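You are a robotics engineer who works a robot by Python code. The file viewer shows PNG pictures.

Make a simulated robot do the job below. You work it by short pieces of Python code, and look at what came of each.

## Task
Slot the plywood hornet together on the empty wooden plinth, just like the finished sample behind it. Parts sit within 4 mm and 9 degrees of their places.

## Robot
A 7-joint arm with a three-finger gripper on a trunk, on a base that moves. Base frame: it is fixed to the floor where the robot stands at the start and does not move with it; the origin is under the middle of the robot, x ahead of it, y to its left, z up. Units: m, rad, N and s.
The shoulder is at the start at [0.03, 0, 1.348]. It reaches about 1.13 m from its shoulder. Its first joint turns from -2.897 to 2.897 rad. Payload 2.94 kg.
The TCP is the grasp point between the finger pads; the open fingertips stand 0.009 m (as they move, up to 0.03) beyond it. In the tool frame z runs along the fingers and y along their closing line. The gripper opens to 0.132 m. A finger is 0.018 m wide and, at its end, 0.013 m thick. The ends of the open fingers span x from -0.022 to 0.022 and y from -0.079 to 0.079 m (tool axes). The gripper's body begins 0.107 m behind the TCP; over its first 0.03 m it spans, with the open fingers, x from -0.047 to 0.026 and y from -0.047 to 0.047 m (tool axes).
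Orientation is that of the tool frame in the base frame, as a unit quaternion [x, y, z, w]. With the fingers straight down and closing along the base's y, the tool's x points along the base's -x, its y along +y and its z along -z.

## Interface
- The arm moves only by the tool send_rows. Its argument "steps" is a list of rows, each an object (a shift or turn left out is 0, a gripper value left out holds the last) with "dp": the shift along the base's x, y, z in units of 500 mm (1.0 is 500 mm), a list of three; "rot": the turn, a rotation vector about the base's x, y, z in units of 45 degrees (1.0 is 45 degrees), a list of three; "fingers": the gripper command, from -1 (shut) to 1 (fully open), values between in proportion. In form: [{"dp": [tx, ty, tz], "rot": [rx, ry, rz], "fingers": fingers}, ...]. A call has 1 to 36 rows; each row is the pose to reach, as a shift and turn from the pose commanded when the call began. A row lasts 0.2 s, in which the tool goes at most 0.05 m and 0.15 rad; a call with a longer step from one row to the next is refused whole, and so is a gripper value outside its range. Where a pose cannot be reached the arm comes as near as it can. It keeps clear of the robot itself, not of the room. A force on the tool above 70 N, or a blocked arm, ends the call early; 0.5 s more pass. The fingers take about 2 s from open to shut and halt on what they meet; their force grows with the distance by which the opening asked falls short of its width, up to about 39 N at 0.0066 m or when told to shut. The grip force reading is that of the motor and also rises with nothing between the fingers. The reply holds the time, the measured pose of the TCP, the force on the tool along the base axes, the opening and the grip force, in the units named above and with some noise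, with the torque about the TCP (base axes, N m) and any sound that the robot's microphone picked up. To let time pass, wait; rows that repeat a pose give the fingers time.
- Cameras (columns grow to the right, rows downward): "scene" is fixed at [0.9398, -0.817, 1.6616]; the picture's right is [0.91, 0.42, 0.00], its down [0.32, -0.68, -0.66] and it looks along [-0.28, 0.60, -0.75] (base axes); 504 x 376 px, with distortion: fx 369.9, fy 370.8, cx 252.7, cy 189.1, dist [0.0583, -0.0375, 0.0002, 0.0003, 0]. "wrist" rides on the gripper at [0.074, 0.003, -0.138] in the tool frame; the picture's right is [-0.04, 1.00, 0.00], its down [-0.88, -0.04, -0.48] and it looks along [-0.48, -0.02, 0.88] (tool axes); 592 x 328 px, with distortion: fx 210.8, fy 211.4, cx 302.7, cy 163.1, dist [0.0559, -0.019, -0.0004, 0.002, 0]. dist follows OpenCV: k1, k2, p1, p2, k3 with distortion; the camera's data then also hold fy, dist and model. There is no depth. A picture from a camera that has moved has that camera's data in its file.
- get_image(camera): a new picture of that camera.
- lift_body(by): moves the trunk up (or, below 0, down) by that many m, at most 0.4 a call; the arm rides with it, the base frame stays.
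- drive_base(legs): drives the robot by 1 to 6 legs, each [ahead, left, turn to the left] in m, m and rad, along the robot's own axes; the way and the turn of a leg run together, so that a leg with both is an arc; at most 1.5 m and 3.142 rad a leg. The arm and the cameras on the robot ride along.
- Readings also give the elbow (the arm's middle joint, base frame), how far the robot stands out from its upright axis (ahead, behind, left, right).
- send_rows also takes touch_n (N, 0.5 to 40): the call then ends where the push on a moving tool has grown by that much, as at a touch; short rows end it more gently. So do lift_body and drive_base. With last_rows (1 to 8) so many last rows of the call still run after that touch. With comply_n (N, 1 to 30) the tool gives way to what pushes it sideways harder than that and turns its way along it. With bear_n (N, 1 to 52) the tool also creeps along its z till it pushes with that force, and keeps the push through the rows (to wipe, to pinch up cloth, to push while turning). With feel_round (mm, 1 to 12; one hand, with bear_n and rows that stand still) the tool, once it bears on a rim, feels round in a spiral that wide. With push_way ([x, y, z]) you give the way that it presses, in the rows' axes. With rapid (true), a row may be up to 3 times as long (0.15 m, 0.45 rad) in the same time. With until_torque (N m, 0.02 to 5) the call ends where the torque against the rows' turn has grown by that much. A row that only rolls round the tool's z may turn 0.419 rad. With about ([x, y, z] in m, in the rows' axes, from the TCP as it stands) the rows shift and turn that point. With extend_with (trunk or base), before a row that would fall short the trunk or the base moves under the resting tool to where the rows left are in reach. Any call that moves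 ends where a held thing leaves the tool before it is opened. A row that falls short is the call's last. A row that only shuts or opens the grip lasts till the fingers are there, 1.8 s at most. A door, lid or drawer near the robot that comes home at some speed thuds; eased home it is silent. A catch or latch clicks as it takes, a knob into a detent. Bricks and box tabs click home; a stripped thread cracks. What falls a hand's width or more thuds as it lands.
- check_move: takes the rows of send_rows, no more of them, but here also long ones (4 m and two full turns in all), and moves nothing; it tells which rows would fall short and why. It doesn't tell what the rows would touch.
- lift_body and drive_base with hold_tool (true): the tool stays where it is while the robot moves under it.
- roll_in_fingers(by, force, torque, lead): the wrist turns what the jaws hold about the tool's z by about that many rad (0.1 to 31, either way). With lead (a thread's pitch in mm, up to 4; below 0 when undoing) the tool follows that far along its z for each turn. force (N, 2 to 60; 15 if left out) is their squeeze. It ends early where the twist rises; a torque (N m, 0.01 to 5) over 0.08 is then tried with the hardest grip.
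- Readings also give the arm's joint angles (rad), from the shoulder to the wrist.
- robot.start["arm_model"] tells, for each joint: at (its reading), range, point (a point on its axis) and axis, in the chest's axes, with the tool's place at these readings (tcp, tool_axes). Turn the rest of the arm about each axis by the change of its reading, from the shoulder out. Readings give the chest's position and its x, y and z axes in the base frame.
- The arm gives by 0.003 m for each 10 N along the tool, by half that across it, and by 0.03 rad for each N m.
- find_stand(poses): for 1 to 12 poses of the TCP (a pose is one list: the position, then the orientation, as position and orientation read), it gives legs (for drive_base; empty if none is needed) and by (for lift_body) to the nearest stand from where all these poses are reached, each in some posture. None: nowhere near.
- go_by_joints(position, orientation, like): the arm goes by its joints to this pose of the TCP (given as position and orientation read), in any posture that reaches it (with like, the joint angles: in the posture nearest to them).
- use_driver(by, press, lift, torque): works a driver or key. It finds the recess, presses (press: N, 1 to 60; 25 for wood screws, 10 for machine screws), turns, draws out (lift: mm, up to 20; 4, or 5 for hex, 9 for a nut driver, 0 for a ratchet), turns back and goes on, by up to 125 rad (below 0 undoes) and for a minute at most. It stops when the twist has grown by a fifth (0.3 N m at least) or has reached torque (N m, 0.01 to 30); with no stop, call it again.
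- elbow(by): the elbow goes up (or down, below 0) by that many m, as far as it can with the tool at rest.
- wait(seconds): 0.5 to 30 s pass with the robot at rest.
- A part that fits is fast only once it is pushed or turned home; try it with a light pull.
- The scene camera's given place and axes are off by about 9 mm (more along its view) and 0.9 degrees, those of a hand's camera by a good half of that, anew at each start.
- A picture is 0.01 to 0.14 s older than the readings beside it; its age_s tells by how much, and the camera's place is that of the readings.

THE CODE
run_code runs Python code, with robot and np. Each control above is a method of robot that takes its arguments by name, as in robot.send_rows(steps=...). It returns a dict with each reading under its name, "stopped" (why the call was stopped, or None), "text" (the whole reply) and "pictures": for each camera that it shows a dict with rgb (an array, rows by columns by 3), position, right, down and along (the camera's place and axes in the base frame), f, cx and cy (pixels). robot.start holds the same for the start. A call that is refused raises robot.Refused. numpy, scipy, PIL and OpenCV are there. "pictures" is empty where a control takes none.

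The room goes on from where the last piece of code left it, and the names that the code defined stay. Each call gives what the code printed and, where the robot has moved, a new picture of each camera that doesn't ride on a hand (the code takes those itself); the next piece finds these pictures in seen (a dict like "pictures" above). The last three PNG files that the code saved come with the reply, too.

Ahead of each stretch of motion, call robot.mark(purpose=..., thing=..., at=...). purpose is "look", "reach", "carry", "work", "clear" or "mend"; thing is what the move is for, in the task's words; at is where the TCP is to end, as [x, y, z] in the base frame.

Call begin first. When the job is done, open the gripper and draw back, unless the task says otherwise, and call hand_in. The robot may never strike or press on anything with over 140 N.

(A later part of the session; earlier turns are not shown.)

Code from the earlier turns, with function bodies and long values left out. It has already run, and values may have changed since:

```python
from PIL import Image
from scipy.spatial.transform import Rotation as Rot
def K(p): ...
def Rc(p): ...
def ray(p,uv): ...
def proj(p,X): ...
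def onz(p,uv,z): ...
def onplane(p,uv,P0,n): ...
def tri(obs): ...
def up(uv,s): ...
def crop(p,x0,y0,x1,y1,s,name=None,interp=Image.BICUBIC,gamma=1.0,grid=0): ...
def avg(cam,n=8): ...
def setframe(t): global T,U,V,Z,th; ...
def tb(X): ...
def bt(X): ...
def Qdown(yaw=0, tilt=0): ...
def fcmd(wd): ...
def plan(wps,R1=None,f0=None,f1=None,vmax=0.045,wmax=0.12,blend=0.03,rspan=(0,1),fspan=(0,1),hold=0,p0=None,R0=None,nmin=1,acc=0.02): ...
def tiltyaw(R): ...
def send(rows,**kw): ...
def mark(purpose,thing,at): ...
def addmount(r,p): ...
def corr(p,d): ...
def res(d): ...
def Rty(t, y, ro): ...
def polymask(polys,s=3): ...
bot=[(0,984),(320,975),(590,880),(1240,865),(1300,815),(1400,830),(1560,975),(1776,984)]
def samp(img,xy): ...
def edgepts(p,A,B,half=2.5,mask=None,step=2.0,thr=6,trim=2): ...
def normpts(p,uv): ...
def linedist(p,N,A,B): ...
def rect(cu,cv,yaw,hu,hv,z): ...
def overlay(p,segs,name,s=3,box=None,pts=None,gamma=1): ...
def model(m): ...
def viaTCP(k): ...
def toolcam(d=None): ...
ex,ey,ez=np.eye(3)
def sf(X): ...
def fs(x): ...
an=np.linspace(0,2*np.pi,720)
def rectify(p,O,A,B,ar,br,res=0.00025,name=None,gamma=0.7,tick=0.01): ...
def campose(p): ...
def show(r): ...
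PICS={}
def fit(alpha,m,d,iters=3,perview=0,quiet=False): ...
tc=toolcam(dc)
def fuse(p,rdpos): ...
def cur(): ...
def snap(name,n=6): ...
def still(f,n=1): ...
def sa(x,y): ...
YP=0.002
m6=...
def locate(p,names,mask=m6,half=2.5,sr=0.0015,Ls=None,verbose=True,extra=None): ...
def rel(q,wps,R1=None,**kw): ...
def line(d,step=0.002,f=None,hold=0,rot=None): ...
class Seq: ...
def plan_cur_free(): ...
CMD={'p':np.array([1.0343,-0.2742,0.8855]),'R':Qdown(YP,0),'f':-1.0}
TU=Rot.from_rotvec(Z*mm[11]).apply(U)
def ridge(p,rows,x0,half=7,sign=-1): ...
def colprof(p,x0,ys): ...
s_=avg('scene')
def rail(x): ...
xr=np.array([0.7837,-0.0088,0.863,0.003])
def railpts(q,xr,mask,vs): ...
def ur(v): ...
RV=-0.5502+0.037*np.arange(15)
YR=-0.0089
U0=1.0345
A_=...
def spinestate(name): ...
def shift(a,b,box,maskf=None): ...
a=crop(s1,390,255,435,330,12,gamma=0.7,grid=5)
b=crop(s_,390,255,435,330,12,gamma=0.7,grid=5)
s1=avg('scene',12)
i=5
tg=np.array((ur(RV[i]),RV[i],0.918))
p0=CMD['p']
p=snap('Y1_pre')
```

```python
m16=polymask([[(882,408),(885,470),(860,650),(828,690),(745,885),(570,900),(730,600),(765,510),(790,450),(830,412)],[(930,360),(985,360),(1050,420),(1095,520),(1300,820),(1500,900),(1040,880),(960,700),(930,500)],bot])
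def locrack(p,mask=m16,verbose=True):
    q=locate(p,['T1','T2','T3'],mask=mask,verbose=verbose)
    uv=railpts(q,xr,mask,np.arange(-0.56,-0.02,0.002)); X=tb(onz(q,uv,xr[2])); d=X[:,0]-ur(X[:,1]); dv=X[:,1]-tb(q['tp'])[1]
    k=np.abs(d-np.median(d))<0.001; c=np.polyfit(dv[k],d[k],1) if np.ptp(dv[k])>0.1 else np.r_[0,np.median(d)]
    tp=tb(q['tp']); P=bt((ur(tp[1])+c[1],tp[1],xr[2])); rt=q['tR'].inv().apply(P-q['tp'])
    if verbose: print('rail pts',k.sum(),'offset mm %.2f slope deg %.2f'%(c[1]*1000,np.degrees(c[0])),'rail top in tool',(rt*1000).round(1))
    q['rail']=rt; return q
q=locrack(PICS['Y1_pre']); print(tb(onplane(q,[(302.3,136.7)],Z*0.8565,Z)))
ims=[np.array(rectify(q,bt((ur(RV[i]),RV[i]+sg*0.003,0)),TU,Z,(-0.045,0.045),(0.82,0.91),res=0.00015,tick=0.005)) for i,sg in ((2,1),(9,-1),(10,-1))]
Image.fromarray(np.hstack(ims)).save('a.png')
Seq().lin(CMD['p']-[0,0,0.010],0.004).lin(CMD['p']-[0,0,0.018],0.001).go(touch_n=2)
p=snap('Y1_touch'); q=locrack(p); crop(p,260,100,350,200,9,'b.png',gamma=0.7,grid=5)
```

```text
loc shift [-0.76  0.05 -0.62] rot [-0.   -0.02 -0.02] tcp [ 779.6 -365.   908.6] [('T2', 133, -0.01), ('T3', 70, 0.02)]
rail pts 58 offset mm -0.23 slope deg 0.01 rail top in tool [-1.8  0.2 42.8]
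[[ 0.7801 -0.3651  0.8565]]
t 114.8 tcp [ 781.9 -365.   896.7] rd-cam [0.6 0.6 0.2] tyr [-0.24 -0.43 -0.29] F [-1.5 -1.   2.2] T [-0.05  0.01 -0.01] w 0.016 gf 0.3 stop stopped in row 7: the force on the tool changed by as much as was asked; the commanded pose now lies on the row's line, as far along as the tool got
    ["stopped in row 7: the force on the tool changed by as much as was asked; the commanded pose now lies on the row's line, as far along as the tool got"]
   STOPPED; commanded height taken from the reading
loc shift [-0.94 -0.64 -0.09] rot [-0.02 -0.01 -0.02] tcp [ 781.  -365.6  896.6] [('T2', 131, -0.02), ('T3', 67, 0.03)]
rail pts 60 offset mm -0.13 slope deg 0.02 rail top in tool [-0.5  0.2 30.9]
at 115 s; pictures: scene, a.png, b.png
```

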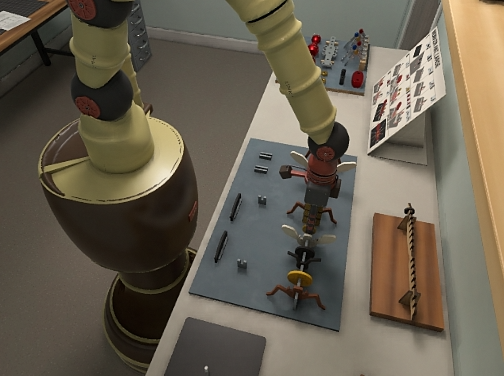

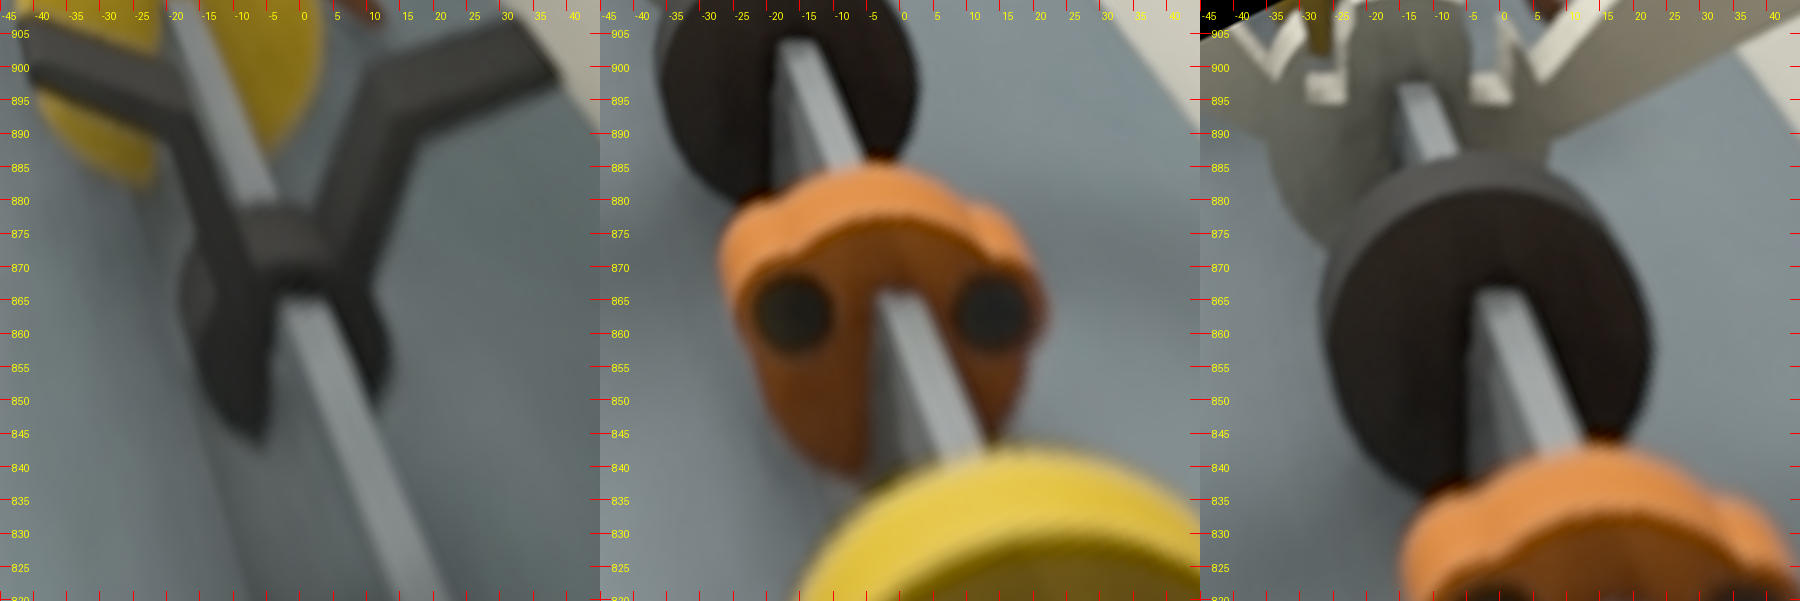

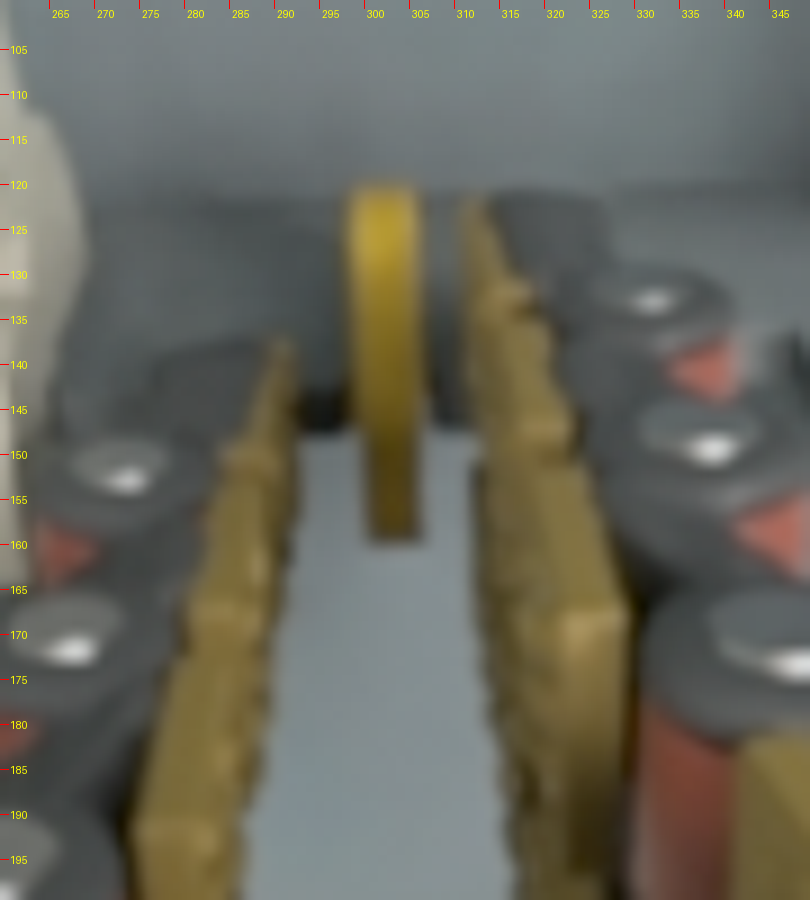

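```python
CMD['p'][2]=0.8937
Seq().grip(0).go()
p=snap('Y1_grip'); qg=locrack(p,m6); a=crop(p,270,100,335,200,9,gamma=0.7,grid=5)
V0=-0.3845
tg=np.array((1.034,V0+A_['Y1'],0.955))
mark('carry','small yellow disc to the first abdomen slot',tg-[0,0,0.012])
p0=CMD['p']
Seq().path([p0+[0,0,0.07],(0.99,tg[1],0.968),tg],Qdown(YP,0),blend=[0.03,0.04],acc=0.012,rspan=(0.2,0.9)).go()
Seq().path([tg-[0,0,0.012]],acc=0.008,hold=1).go()
p=snap('Y1_over'); q=locate(p,['P0','P1','P2','P3']); crop(p,100,60,520,220,4,'a.png',gamma=0.7,grid=10)
Image.fromarray(np.hstack([np.array(a),np.array(crop(p,270,100,335,200,9,gamma=0.7,grid=5))])).save('b.png')
rectify(q,bt((U0-0.003,V0,0)),V,Z,(-0.175,0.175),(0.84,0.92),res=0.0002,name='c.png')
```

```text
t 116.0 tcp [ 781.4 -364.8  896.6] rd-cam [0.7 0.6 0.1] tyr [-0.26 -0.43 -0.28] F [0.5 1.8 0.1] T [ 0.06 -0.02  0.02] w 0.0061 gf 38.0 stop None
    ['mean force: [0.2, 0.28, 0.31]']
loc shift [-0.92 -0.67 -0.05] rot [-0.01  0.   -0.02] tcp [ 780.5 -365.5  896.5] [('T2', 132, -0.01), ('T3', 69, 0.01)]
rail pts 62 offset mm -0.08 slope deg 0.01 rail top in tool [-1.   0.2 30.8]
t 118.6 tcp [1034.3 -372.2  957.5] rd-cam [1.  0.8 0.7] tyr [-0.49  0.1  -0.18] F [ 0.2 -0.5 -0.7] T [-0.02 -0.01  0.  ] w 0.0061 gf 38.3 stop None
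t 119.7 tcp [1033.8 -372.3  947.3] rd-cam [1.  1.1 0.5] tyr [-0.35  0.02 -0.23] F [-0.2 -0.9  0.8] T [-0.03 -0.   -0.02] w 0.0061 gf 38.3 stop None
loc shift [-0.66 -0.55 -1.32] rot [-0.01  0.03  0.02] tcp [1033.2 -372.9  946. ] [('P0', 138, -0.05), ('P1', 61, 0.01), ('P2', 51, -0.1), ('P3', 58, 0.03)]
at 120 s; pictures: scene, a.png, b.png, c.png
```

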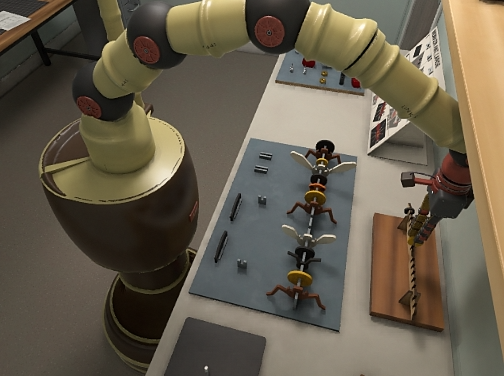

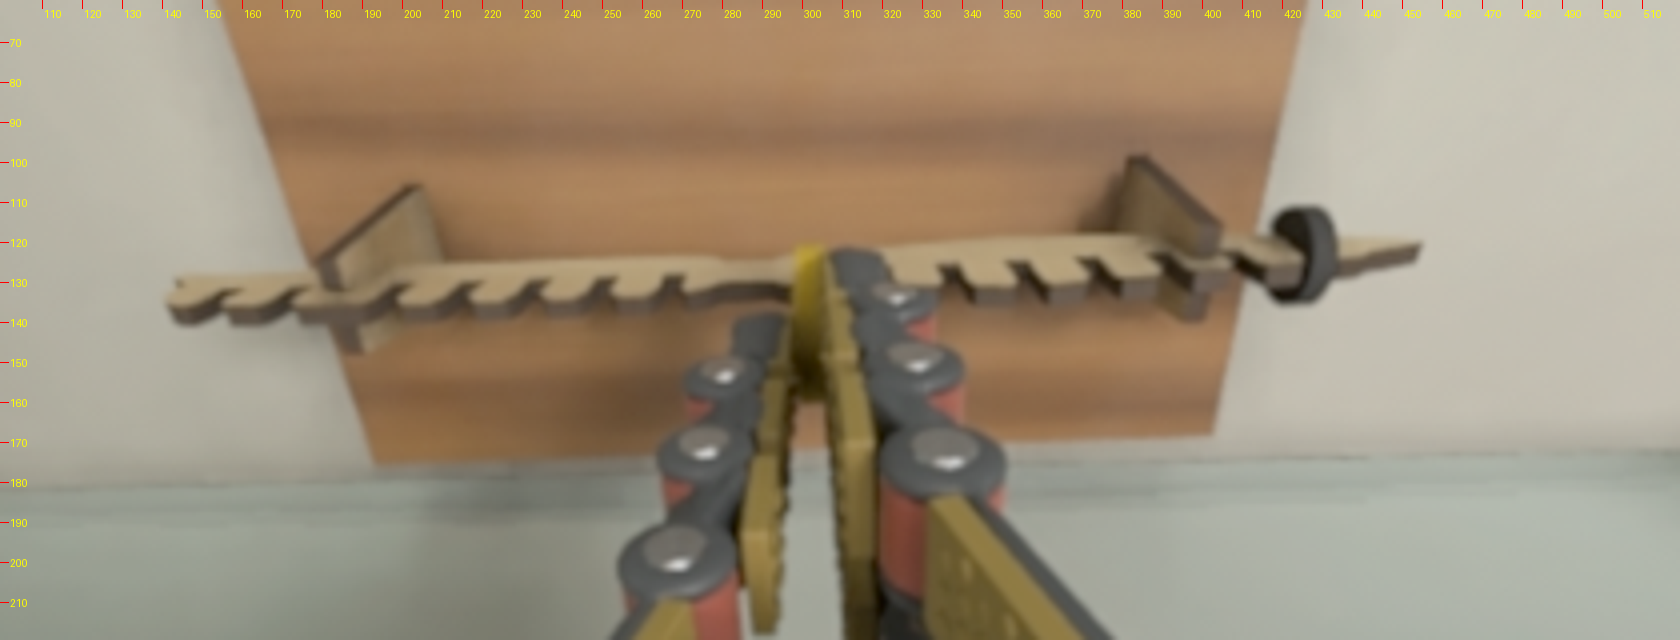

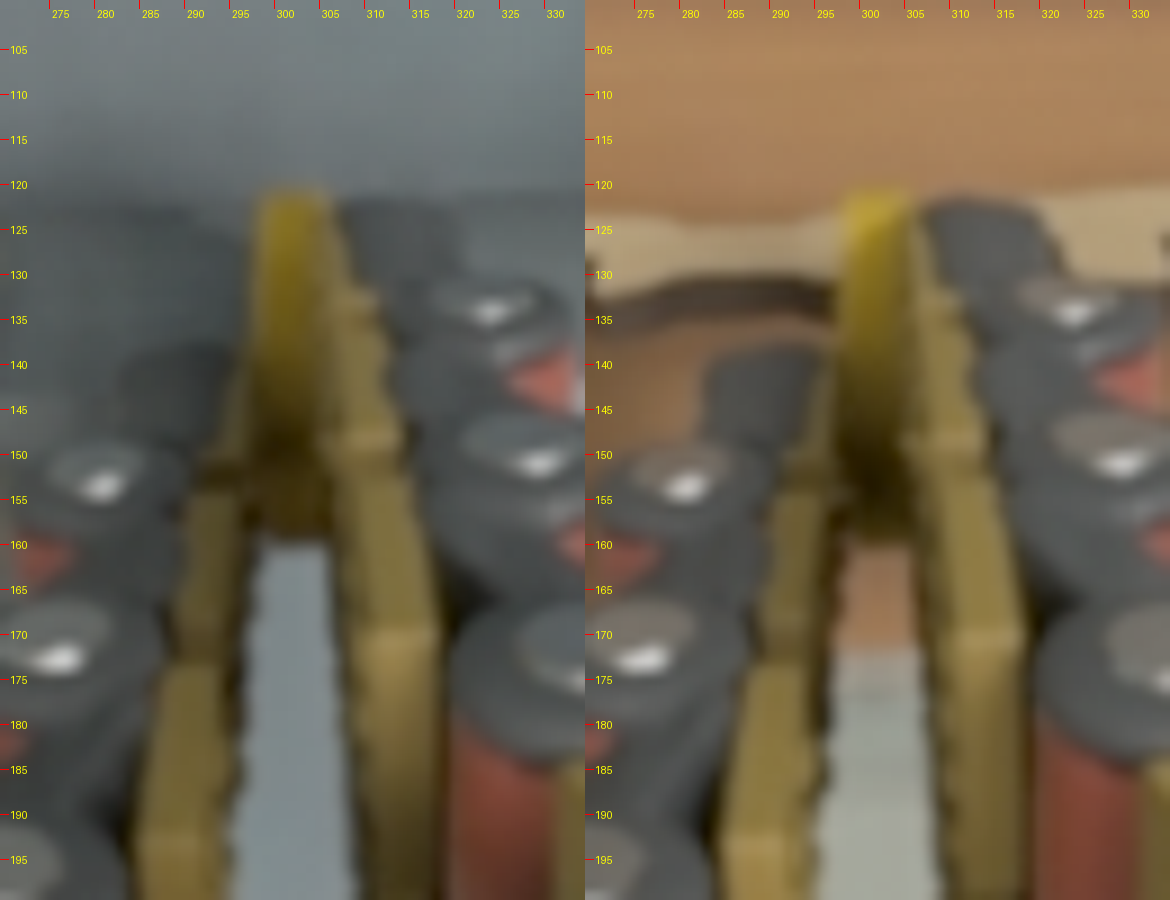

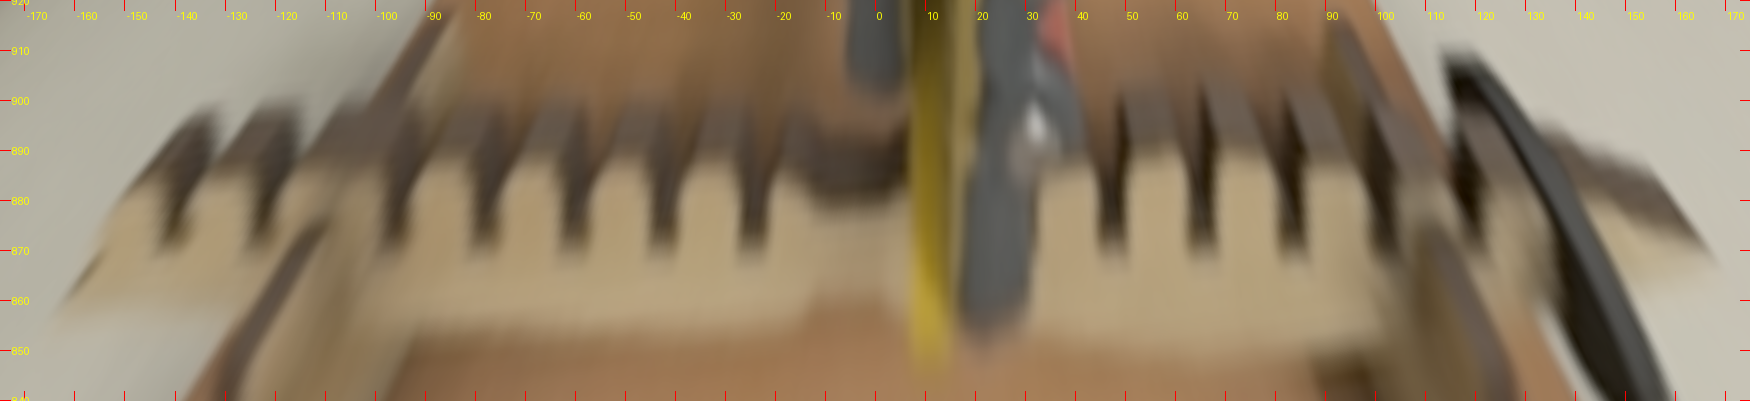

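```python
CMD['p'][2]+=0.0028
def inhand(p,zc,y_near,y_far,dy=3,verbose=True):
    """held plate: centre x (mid of the tangents) and y (mid of its faces near the front rim)"""
    def edge(y0):
        ys=np.arange(y0-4,y0+4,0.1); pr=np.mean([samp(p['rgbf'],np.c_[ys*0+301.6+k,ys]) for k in (-1,0,1)],0); g=np.linalg.norm(pr[10:]-pr[:-10],axis=1); return ys[5:-5][g.argmax()]
    a,b=edge(y_near),edge(y_far)
    d=ray(tc,[(301.5,a),(302,b)]); m=d.sum(0); m/=np.linalg.norm(m); t=(zc-tc['position'][2])/m[2]; X=tc['position']+t*m
    rad=t*np.sin(np.arccos(d[0]@d[1])/2)
    if verbose: print('tangents %.1f %.1f centre x %.2f radius %.1f'%(a,b,X[0]*1000,rad*1000))
    return X[0],rad
def comb(q,slots,verbose=True):
    vv=np.arange(-0.0085,0.0085,0.0001); out=[]
    for a in slots:
        pr=np.mean([samp(q['rgbf'],proj(q,bt(np.c_[vv*0+U0-0.003,-0.3845+a+vv,vv*0+z]))).sum(1) for z in (0.8725,0.874,0.8755)],0)
        g=pr[6:]-pr[:-6]; v_=vv[3:-3]; i,j=g.argmin(),g.argmax()
        if 0.004<v_[j]-v_[i]<0.008: out.append((round(a*1000),(v_[i]+v_[j])/2))
    if verbose: print('slots',[(a,round(float(d*1000),2)) for a,d in out])
    return -0.3845+np.median([d for a,d in out])
p=PICS['Y1_over']; q=locate(p,['P0','P1','P2','P3']); QREF=q
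x,rad=inhand(p,0.040,121,160); V0=comb(q,[A_[k] for k in ('L1','FW','L2','HW','L3','Y2','B2','Y3')])
rg=ridge(p,[122.5,123.5],lambda y:301.6,half=7); print(rg,onplane(tc,rg[:,:2],[0,0,0.044],ez))
Xc=tb(q['tp']+q['tR'].apply([x,0,0.04])); print(Xc,V0+A_['Y1'],tiltyaw(q['tR']),tiltyaw(CMD['R']))
```

```text
loc shift [-0.66 -0.55 -1.32] rot [-0.01  0.03  0.02] tcp [1033.2 -372.9  946. ] [('P0', 138, -0.05), ('P1', 61, 0.01), ('P2', 51, -0.1), ('P3', 58, 0.03)]
tangents 124.4 160.5 centre x -1.79 radius 16.3
slots [(-97, 0.75), (-79, 0.9), (-61, 0.7), (-43, 0.45), (-25, 0.3), (47, 0.05), (65, -0.0), (83, -0.1)]
[[302.5 122.5   8.4]
 [302.5 123.5   8.4]] [[0.0157 0.0009 0.044 ]
 [0.0148 0.0009 0.044 ]]
[ 1.0347 -0.373   0.906 ] -0.3728250000000001 [-0.3845  0.04   -0.2364] [-0.      0.1146  0.    ]
at 120 s; pictures: none, as the robot has not moved
```

```python
print(inhand(PICS['Y1_grip'],0.040,121,160))
p0=CMD['p']+[0.0009,0.0001,0]; zt=0.9163
mark('work','small yellow disc into its slot',(p0[0],p0[1],zt))
r=Seq().lin(p0-[0,0,0.003],0.003).lin((p0[0],p0[1],zt),0.004).go(touch_n=2.5)
p=snap('Y1_in'); q=locate(p,['P0','P1','P2','P3']); a=crop(p,260,100,345,200,9,gamma=0.7,grid=5)
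if not r['stopped']:
    mark('clear','small yellow disc',CMD['p'])
    Seq().grip(0.013).go()
    p=snap('Y1_rel'); q=locate(p,['P0','P1','P2','P3'],mask=m16); print(inhand(p,tb(q['tp'])[2]-0.8693,119,157))
Image.fromarray(np.hstack([np.array(a),np.array(crop(p,260,100,345,200,9,gamma=0.7,grid=5))])).save('b.png')
```

```text
tangents 120.8 160.4 centre x -0.03 radius 17.8
(np.float64(-3.032749090907394e-05), np.float64(0.01776324806179632))
t 121.9 tcp [1032.9 -372.4  916.3] rd-cam [0.8 1.1 0.7] tyr [-0.56  0.14 -0.19] F [0.4 0.6 0.2] T [-0.02  0.   -0.01] w 0.0061 gf 38.6 stop None
loc shift [ 0.67 -0.78 -0.55] rot [-0.03 -0.03 -0.05] tcp [1033.6 -373.2  915.7] [('P0', 157, 0.01), ('P1', 72, 0.0), ('P2', 56, -0.01), ('P3', 59, 0.0)]
t 122.6 tcp [1033.6 -372.2  916.5] rd-cam [0.  0.5 0.5] tyr [-0.44  0.13 -0.3 ] F [ 0.3 -0.4 -0.5] T [-0.04  0.02  0.  ] w 0.0128 gf 0.0 stop None
    ['mean force: [0.18, -0.02, -0.24]']
loc shift [-0.02 -0.97 -0.88] rot [-0.03 -0.03 -0.03] tcp [1033.6 -373.2  915.7] [('P0', 157, -0.01), ('P1', 70, 0.0), ('P2', 52, -0.02), ('P3', 58, 0.0)]
tangents 120.0 158.2 centre x -1.12 radius 17.7
(np.float64(-0.00111730478407579), np.float64(0.017669276088737248))
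at 123 s; pictures: scene, b.png
```

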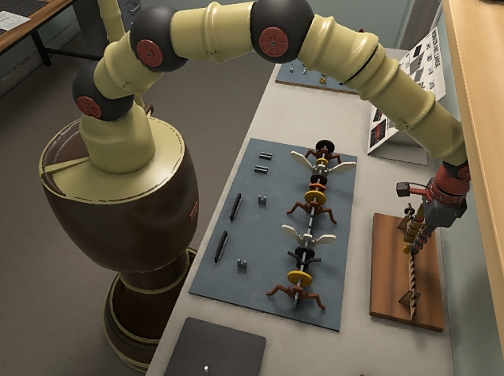

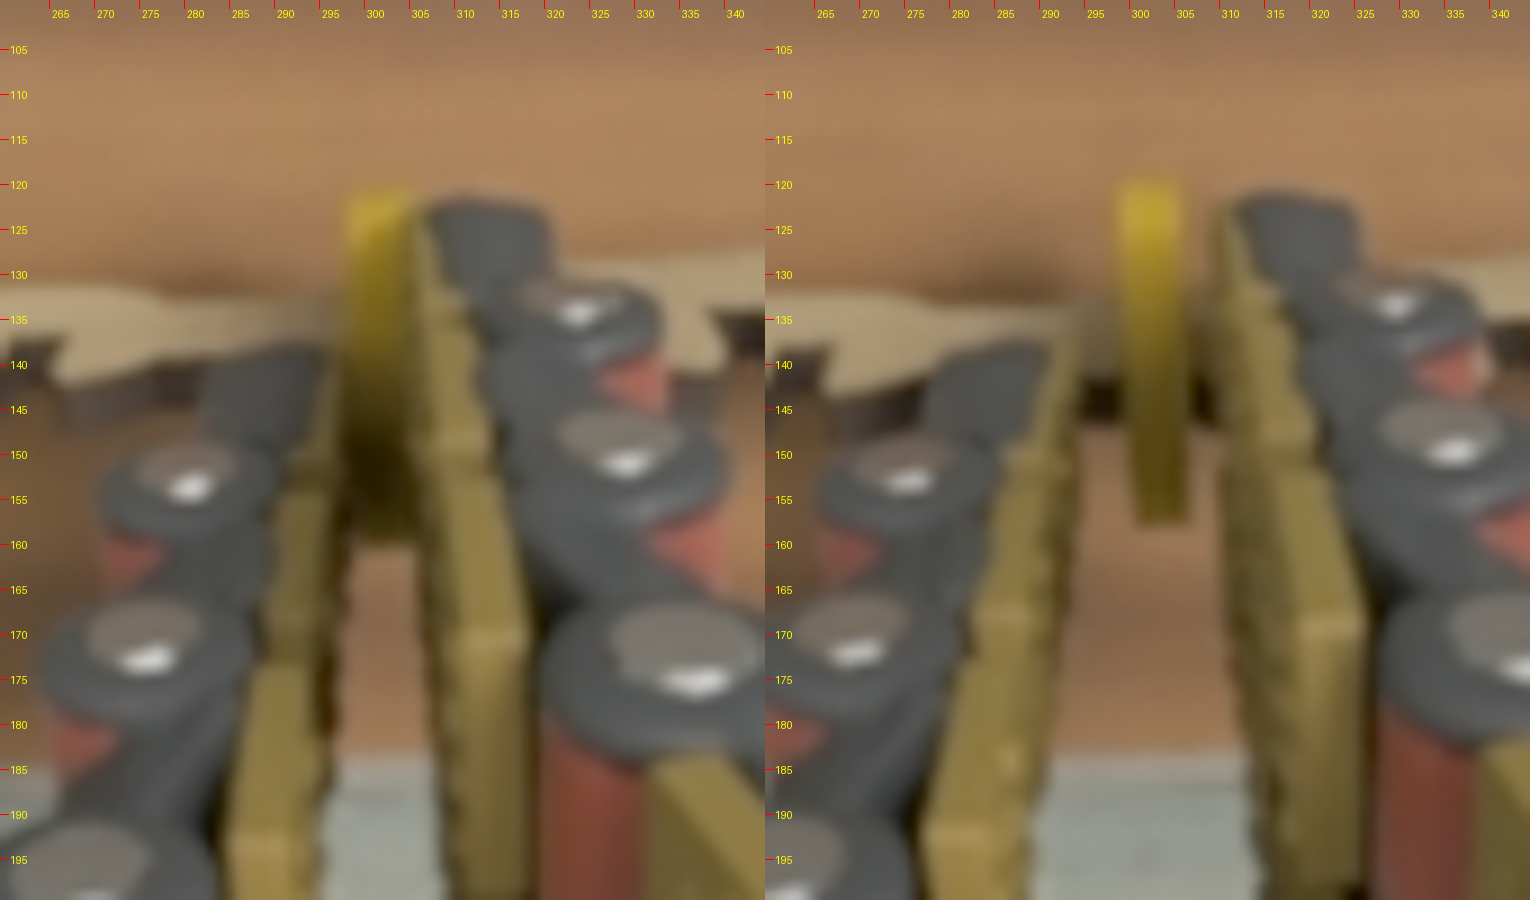

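```python
ZC_R=0.8565; ZC_S=0.8693; TIP=0.0307
HELD={}
def pick(name,thing,i,top,ztip,rad=None,zt=0.972,w=0.016,du=0.0,dv=0.0):
    tg=np.array((ur(RV[i])+0.0008+du,RV[i]+dv,ztip+TIP)); hov=np.array((tg[0],tg[1],top+TIP+0.012))
    mark('reach',thing,tg); p0=CMD['p']
    Seq().path([(p0[0],p0[1],zt-0.005),(tg[0]+0.015,tg[1],zt+0.005),hov],Qdown(YR,0),w=w,blend=[0.03,0.04],rspan=(0.2,0.9),fspan=(0.2,0.8)).go()
    p=snap(name+'_pre',3); a=crop(p,260,80,345,200,7,gamma=0.7,grid=10)
    r=Seq().path([tg],acc=0.008,w=0.013).go()
    assert np.linalg.norm(r['ft_force'])<4,'force at the grasp'
    r=Seq().grip(0).go()
    p=snap(name+'_grip'); q=locrack(p,m6); b=crop(p,260,80,345,200,7,gamma=0.7,grid=10)
    zc=tb(q['tp'])[2]-ZC_R; HELD.update(name=name,thing=thing,zc=zc,x=q['rail'][0],ims=[a,b],xt=None)
    if rad:
        c=np.array([q['rail'][0],0,zc]); uv=proj(tc,c+np.c_[rad*np.cos(an),0*an,rad*np.sin(an)]); HELD['xt']=inhand(p,zc,uv[:,1].min(),uv[:,1].max())[0]
    assert 0.0054<r['grip_width']<0.0068,'grip width'
def carry(slot,below,ztop,zt,via=None,slots=None):
    """below: how far the fork reaches under the part's centre; ztop: highest thing under it"""
    zc=HELD['zc']; tg=np.array((U0+0.0007+HELD['x'],V0+A_[slot],ztop+0.004+below+zc)); p0=CMD['p']
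    mark('carry',HELD['thing']+' to its slot in the spine',tg)
    wps=[(p0[0],p0[1],zt)]+(via or [(0.955,tg[1],zt)])+[(tg[0]-0.004,tg[1],min(tg[2]+0.022,0.985)),tg+[0,0,0.009]]
    Seq().path(wps,Qdown(YP,0),blend=[0.035]+[0.05]*(len(wps)-3)+[0.012],acc=0.015,rspan=(0.2,0.9)).go()
    Seq().path([tg],acc=0.008,hold=1).go()
    p=snap(HELD['name']+'_over'); q=locate(p,['P0','P1','P2','P3']); HELD['q']=q
    Image.fromarray(np.hstack([np.array(x) for x in HELD['ims']+[crop(p,260,80,345,200,7,gamma=0.7,grid=10)]])).save('b.png')
    rectify(q,bt((U0-0.003,-0.3845,0)),V,Z,(-0.175,0.175),(0.84,0.92),res=0.0002,name='c.png')
    if slots: print('V0',comb(q,[A_[k] for k in slots]))
    x=HELD['x'] if HELD['xt'] is None else (HELD['x']+HELD['xt'])/2
    Xc=tb(q['tp']+q['tR'].apply([x,0,zc+0.005])); HELD['Xc']=Xc; print('part centre',(Xc*1000).round(1),'slot v %.1f'%((V0+A_[slot])*1000),'located-cmd',((tb(q['tp'])-CMD['p'])*1000).round(1))
V0=-0.3843
pick('Y4','second small yellow disc',12,0.8745,0.8668,rad=0.018)
carry('Y4',0.018,0.8845,0.985,via=[(0.93,-0.17,0.98),(0.99,-0.255,0.972)],slots=['L3','HW','Y2','B2','Y3'])
```

```text
t 125.5 tcp [ 784.2 -103.9  917.3] rd-cam [ 0.8  1.1 -0. ] tyr [-0.11 -0.39 -0.39] F [ 0.4 -0.1 -0.1] T [-0.   -0.02  0.01] w 0.016 gf 0.0 stop None
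t 126.6 tcp [ 784.4 -102.6  897.8] rd-cam [1.3 0.4 0.1] tyr [-0.42 -0.38 -0.45] F [-0.1  0.4 -1.2] T [ 0.01 -0.03 -0.01] w 0.0139 gf 0.1 stop None
t 127.6 tcp [ 785.  -104.1  897. ] rd-cam [1.1 0.8 0.4] tyr [-0.36 -0.38 -0.68] F [ 1.  -1.  -0.5] T [-0.04 -0.   -0.01] w 0.006 gf 37.9 stop None
    ['mean force: [-0.03, -0.84, 0.01]']
loc shift [-1.01  0.31 -0.65] rot [ 0.05  0.01 -0.04] tcp [ 784.  -103.8  896.4] [('T1', 95, 0.01), ('T2', 124, -0.01)]
rail pts 54 offset mm -0.54 slope deg -0.03 rail top in tool [ 0.6  0.3 30.6]
tangents 119.9 159.6 centre x 0.87 radius 17.8
t 130.5 tcp [1034.3 -264.5  954.8] rd-cam [1.  0.7 1.1] tyr [-0.32  0.16 -0.46] F [-0.7 -0.5 -0.1] T [ 0.01 -0.02 -0.03] w 0.006 gf 38.0 stop None
t 131.4 tcp [1035.1 -264.5  945.9] rd-cam [ 1.7 -0.   1. ] tyr [-0.35  0.16 -0.32] F [-0.4  0.2  0.3] T [-0.   -0.02 -0.01] w 0.006 gf 38.6 stop None
loc shift [ 0.1  -0.99 -0.34] rot [-0.01 -0.01 -0.07] tcp [1035.2 -265.5  945.6] [('P0', 136, -0.01), ('P1', 39, 0.02), ('P2', 69, -0.04), ('P3', 57, 0.01)]
slots [(-25, 0.2), (-43, 0.6), (47, -0.05), (65, -0.2), (83, -0.2)]
V0 -0.38455000000000006
part centre [1034.2 -265.8  900.8] slot v -265.0 located-cmd [-0.6 -0.5 -0.7]
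at 131 s; pictures: scene, b.png, c.png
```

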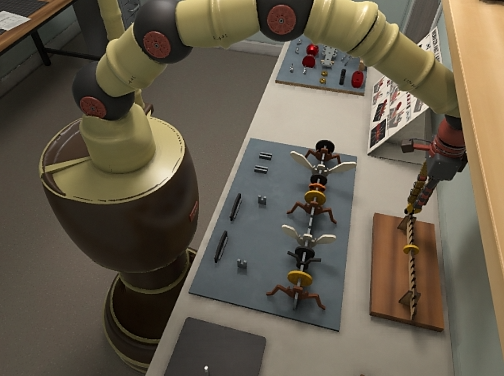

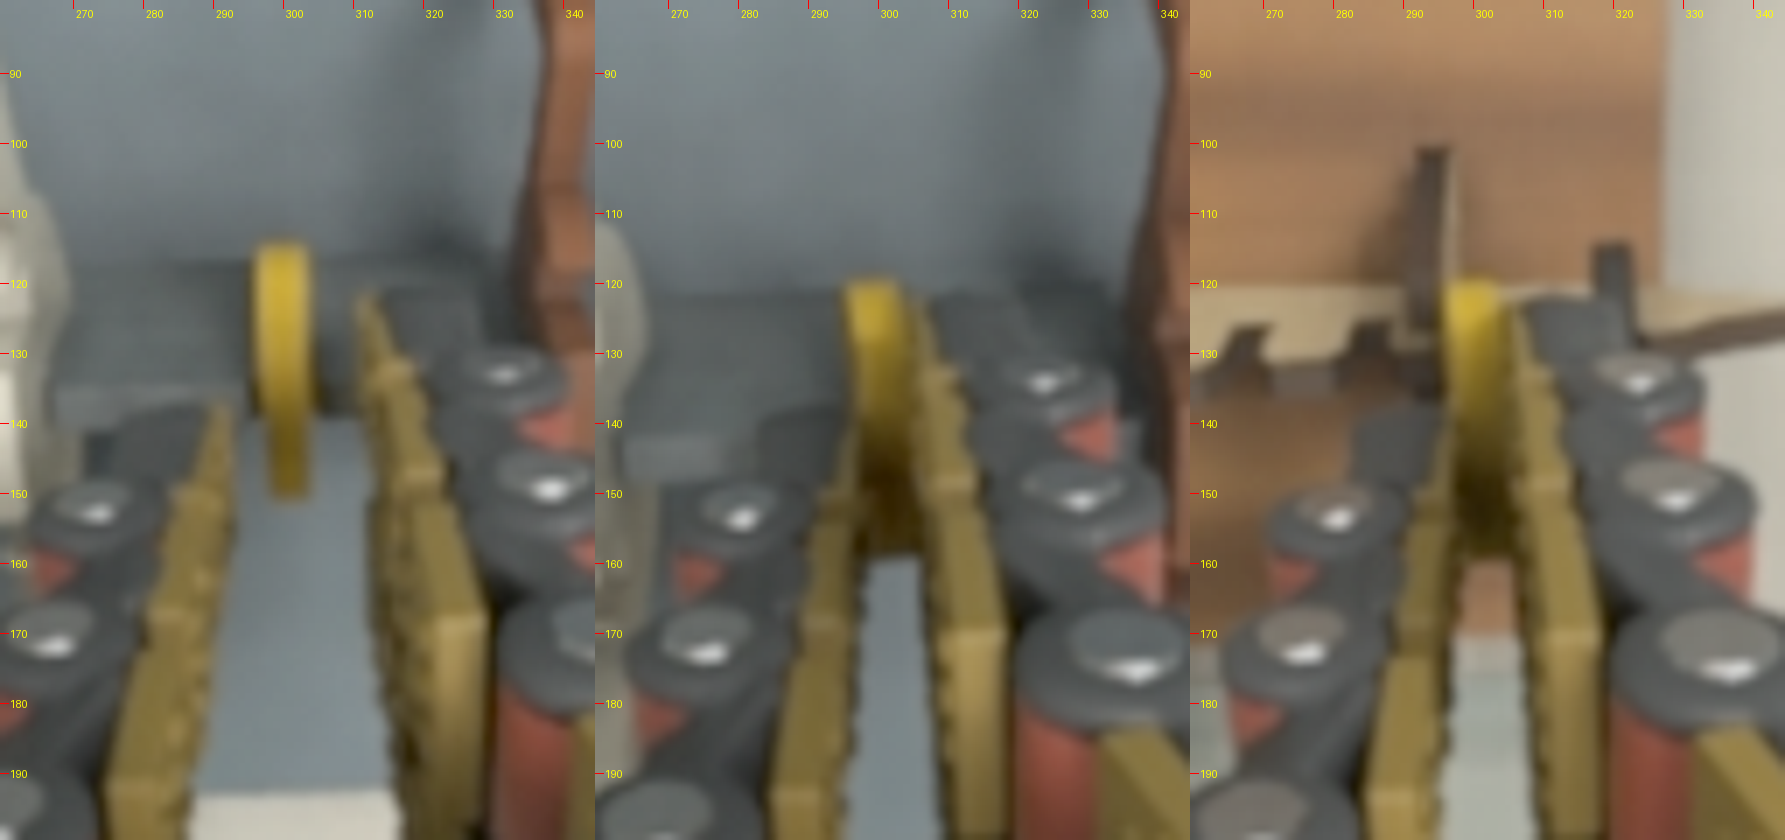

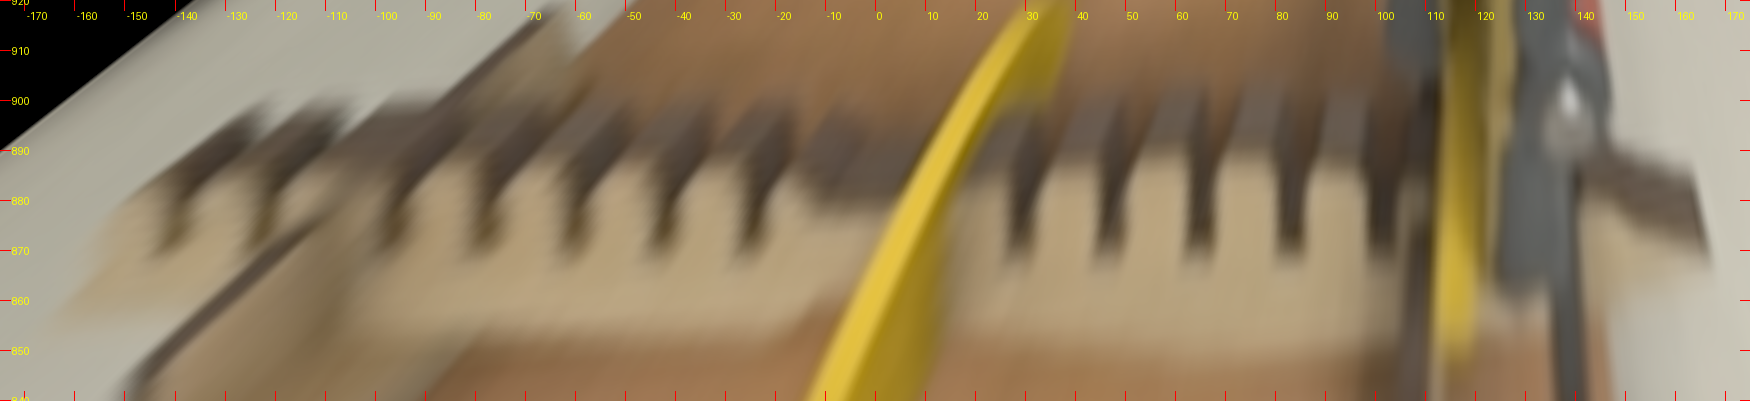

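```python
a=crop(PICS['Y4_over'],285,112,320,168,18,gamma=0.7,grid=5); b=crop(PICS['Y4_grip'],285,112,320,168,18,gamma=0.7,grid=5); c=crop(PICS['Y1_grip'],285,112,320,168,18,gamma=0.7,grid=5)
Image.fromarray(np.hstack([np.array(x) for x in (a,b,c)])).save('a.png')
def yedge(p,y,x0,x1,sgn):
    xs=np.arange(x0,x1,0.1); c=samp(p['rgbf'],np.c_[xs,xs*0+y]); f=c[:,0]+c[:,1]-2*c[:,2]; g=(f[10:]-f[:-10])*sgn; return xs[5:-5][g.argmax()]
for nm in ('Y4_over','Y4_grip','Y1_grip'):
    print(nm,[(y,round(yedge(PICS[nm],y,291,302,1),1)) for y in (122,124,127,130,133,136)],[(y,round(yedge(PICS[nm],y,300,308,-1),1)) for y in (121,122,124)])
```

```text
Y4_over [(122, np.float64(296.0)), (124, np.float64(296.1)), (127, np.float64(296.2)), (130, np.float64(296.3)), (133, np.float64(296.4)), (136, np.float64(296.4))] [(121, np.float64(303.1)), (122, np.float64(303.2)), (124, np.float64(303.1))]
Y4_grip [(122, np.float64(295.5)), (124, np.float64(295.8)), (127, np.float64(296.1)), (130, np.float64(296.4)), (133, np.float64(296.7)), (136, np.float64(296.8))] [(121, np.float64(302.6)), (122, np.float64(302.5)), (124, np.float64(302.6))]
Y1_grip [(122, np.float64(298.6)), (124, np.float64(298.3)), (127, np.float64(298.0)), (130, np.float64(297.9)), (133, np.float64(297.8)), (136, np.float64(297.7))] [(121, np.float64(305.8)), (122, np.float64(306.0)), (124, np.float64(306.4))]
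at 131 s; pictures: a.png
```

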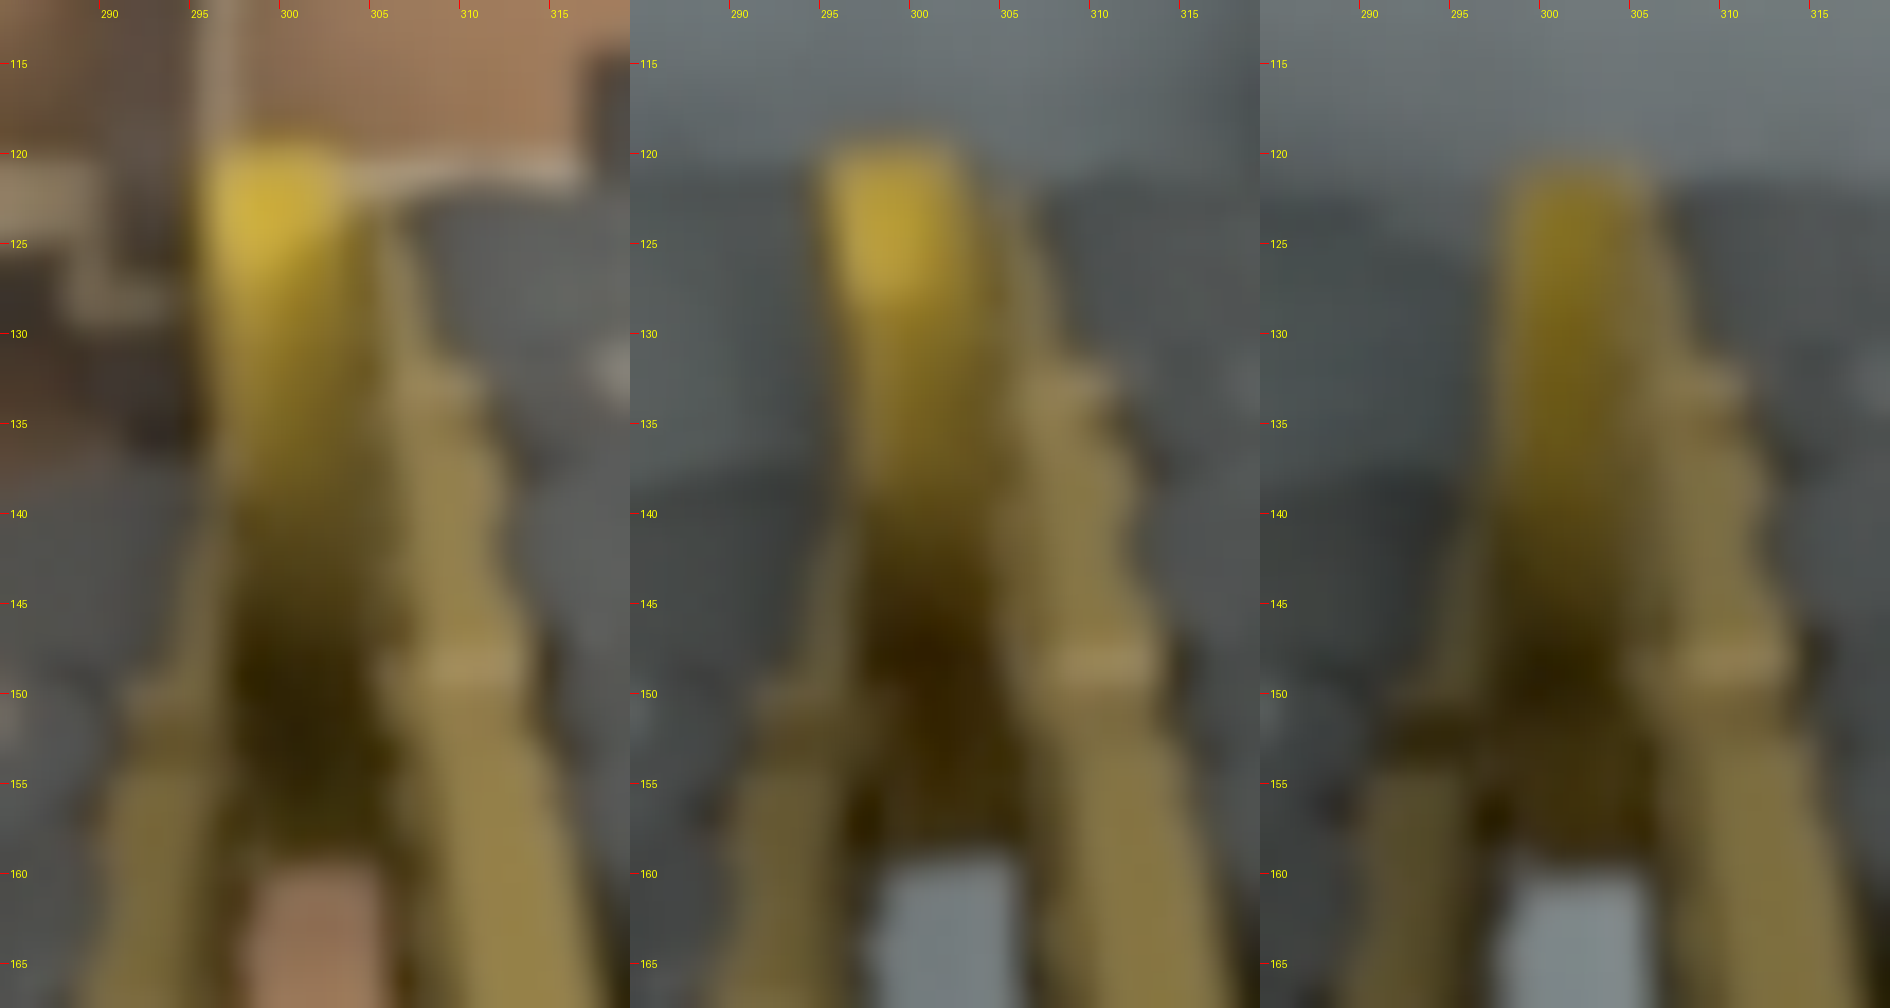

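```python
def goal(q,pt,target,R=None):
    """commanded TCP that puts the tool point pt at target (table frame), given the located pose q"""
    dR=Rot.identity() if R is None else R*CMD['R'].inv()
    return CMD['p']+np.array(target)-tb(q['tp']+(dR*q['tR']).apply(pt))
phi=np.radians(5.3); q=HELD['q']; zc=HELD['zc']
pt=np.array([0.0007,-np.tan(phi)*(zc-0.0295),zc]); R1=Rot.from_rotvec(U*(phi+np.radians(0.3)))*CMD['R']
tg=goal(q,pt,(U0,-0.3845+A_['Y4'],0.9035),R1)
Seq().path([tg],R1,acc=0.004,wmax=0.035,hold=1).go()
p=snap('Y4_over2'); q=locate(p,['P0','P1','P2','P3']); print(tb(q['tp']+q['tR'].apply(pt)),comb(q,[A_[k] for k in ('B1','Y2','B2','Y3','B3')])+A_['Y4'])
crop(p,260,80,345,180,10,'b.png',gamma=0.7,grid=5); print([(y,round(yedge(p,y,291,302,1),1)) for y in (122,124,127,130,133,136)])
```

```text
t 133.5 tcp [1036.5 -266.8  944.3] rd-cam [1.6 0.6 1. ] tyr [-0.39  0.15  5.3 ] F [-0.2  0.4  0.4] T [ 0.02 -0.02  0.05] w 0.006 gf 38.4 stop None
loc shift [-0.36 -0.63 -0.38] rot [-0.02  0.04 -0.06] tcp [1036.1 -267.4  943.9] [('P0', 150, -0.05), ('P1', 35, 0.03), ('P2', 81, -0.09), ('P3', 62, 0.02)]
slots [(29, -0.15), (47, -0.15), (65, -0.15), (83, -0.1), (101, -0.05)]
[ 1.0351 -0.2647  0.9041] -0.26535000000000003
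[(122, np.float64(296.3)), (124, np.float64(296.3)), (127, np.float64(296.4)), (130, np.float64(296.5)), (133, np.float64(296.4)), (136, np.float64(296.9))]
at 134 s; pictures: scene, b.png
```

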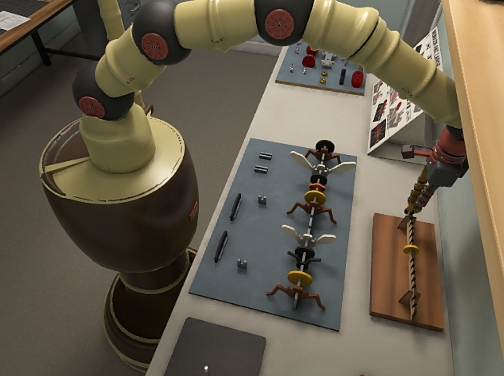

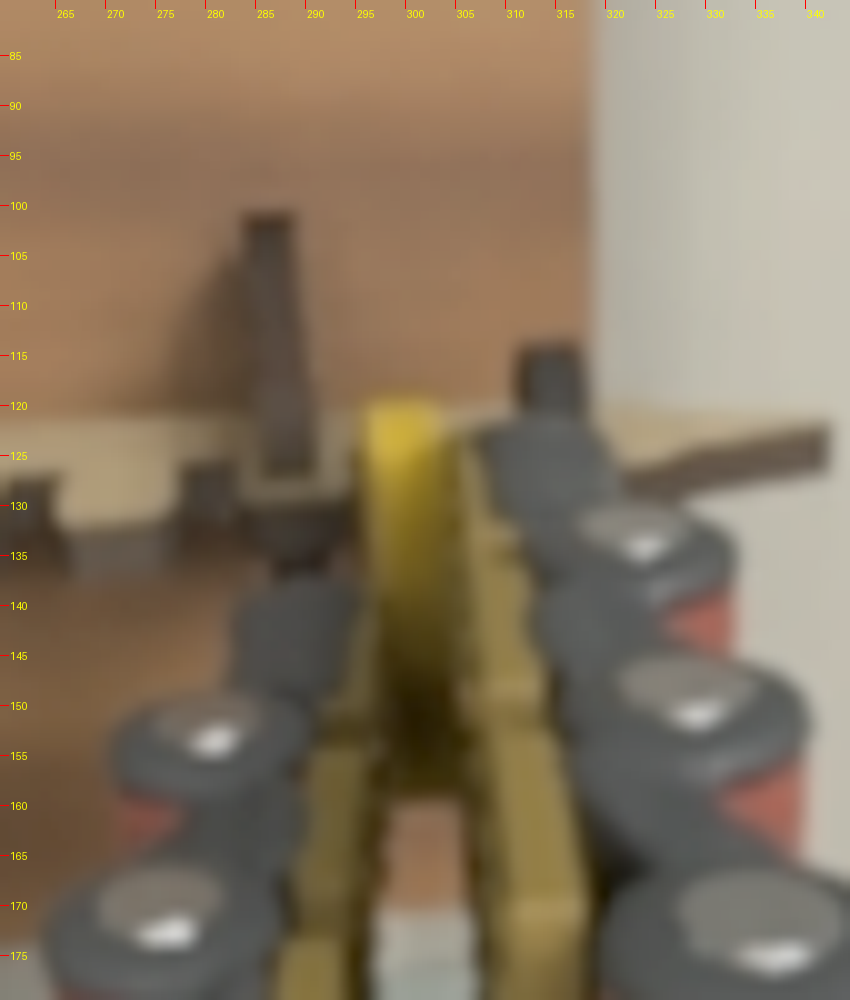

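```python
def insert(q,pt,target,zrel,w=0.012,check=True):
    tg=goal(q,pt,(target[0],target[1],zrel)); p0=CMD['p']
    assert np.linalg.norm((tg-p0)[:2])<0.003,'large correction'
    mark('work',HELD['thing']+' into its slot',tg)
    r=Seq().lin((tg[0],tg[1],p0[2]-0.002),0.003).lin(tg,0.004).go(touch_n=2.5)
    p=snap(HELD['name']+'_in',3); q=locate(p,['P0','P1','P2','P3']); print('part centre',(tb(q['tp']+q['tR'].apply(pt))*1000).round(1)); ims=[crop(p,250,70,355,200,6,gamma=0.7,grid=10)]
    if not r['stopped']:
        mark('clear',HELD['thing'],CMD['p'])
        Seq().grip(w).go()
        p=snap(HELD['name']+'_rel',3); ims.append(crop(p,250,70,355,200,6,gamma=0.7,grid=10)); HELD['qrel']=locate(p,['P0','P1','P2','P3'],mask=m16,verbose=False)
    s1=avg('scene',6); ims.append(crop(s1,375,195,450,325,6,gamma=0.7,grid=10))
    Image.fromarray(np.hstack([np.array(x) for x in ims])).save('a.png')
    return r
r=insert(q,pt,(U0,-0.2653),0.878,w=0.0115)
```

```text
t 135.5 tcp [1035.9 -266.5  917.8] rd-cam [1.2 0.9 1.1] tyr [-0.4   0.12  5.16] F [-1.1  0.2 -0.7] T [-0.03  0.02  0.  ] w 0.006 gf 37.6 stop None
loc shift [-0.82 -1.44 -0.3 ] rot [-0.02  0.03 -0.04] tcp [1035.1 -267.9  917.5] [('P0', 158, -0.03), ('P1', 38, 0.01), ('P2', 87, -0.05), ('P3', 54, 0.02)]
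part centre [1034.1 -265.3  877.7]
t 136.4 tcp [1035.  -267.4  918. ] rd-cam [ 0.7 -0.1  0.6] tyr [-0.38  0.05  5.18] F [0.1 0.4 0. ] T [0.   0.   0.01] w 0.0106 gf 0.0 stop None
    ['mean force: [-0.03, 0.05, 0.28]']
at 136 s; pictures: scene, a.png
```

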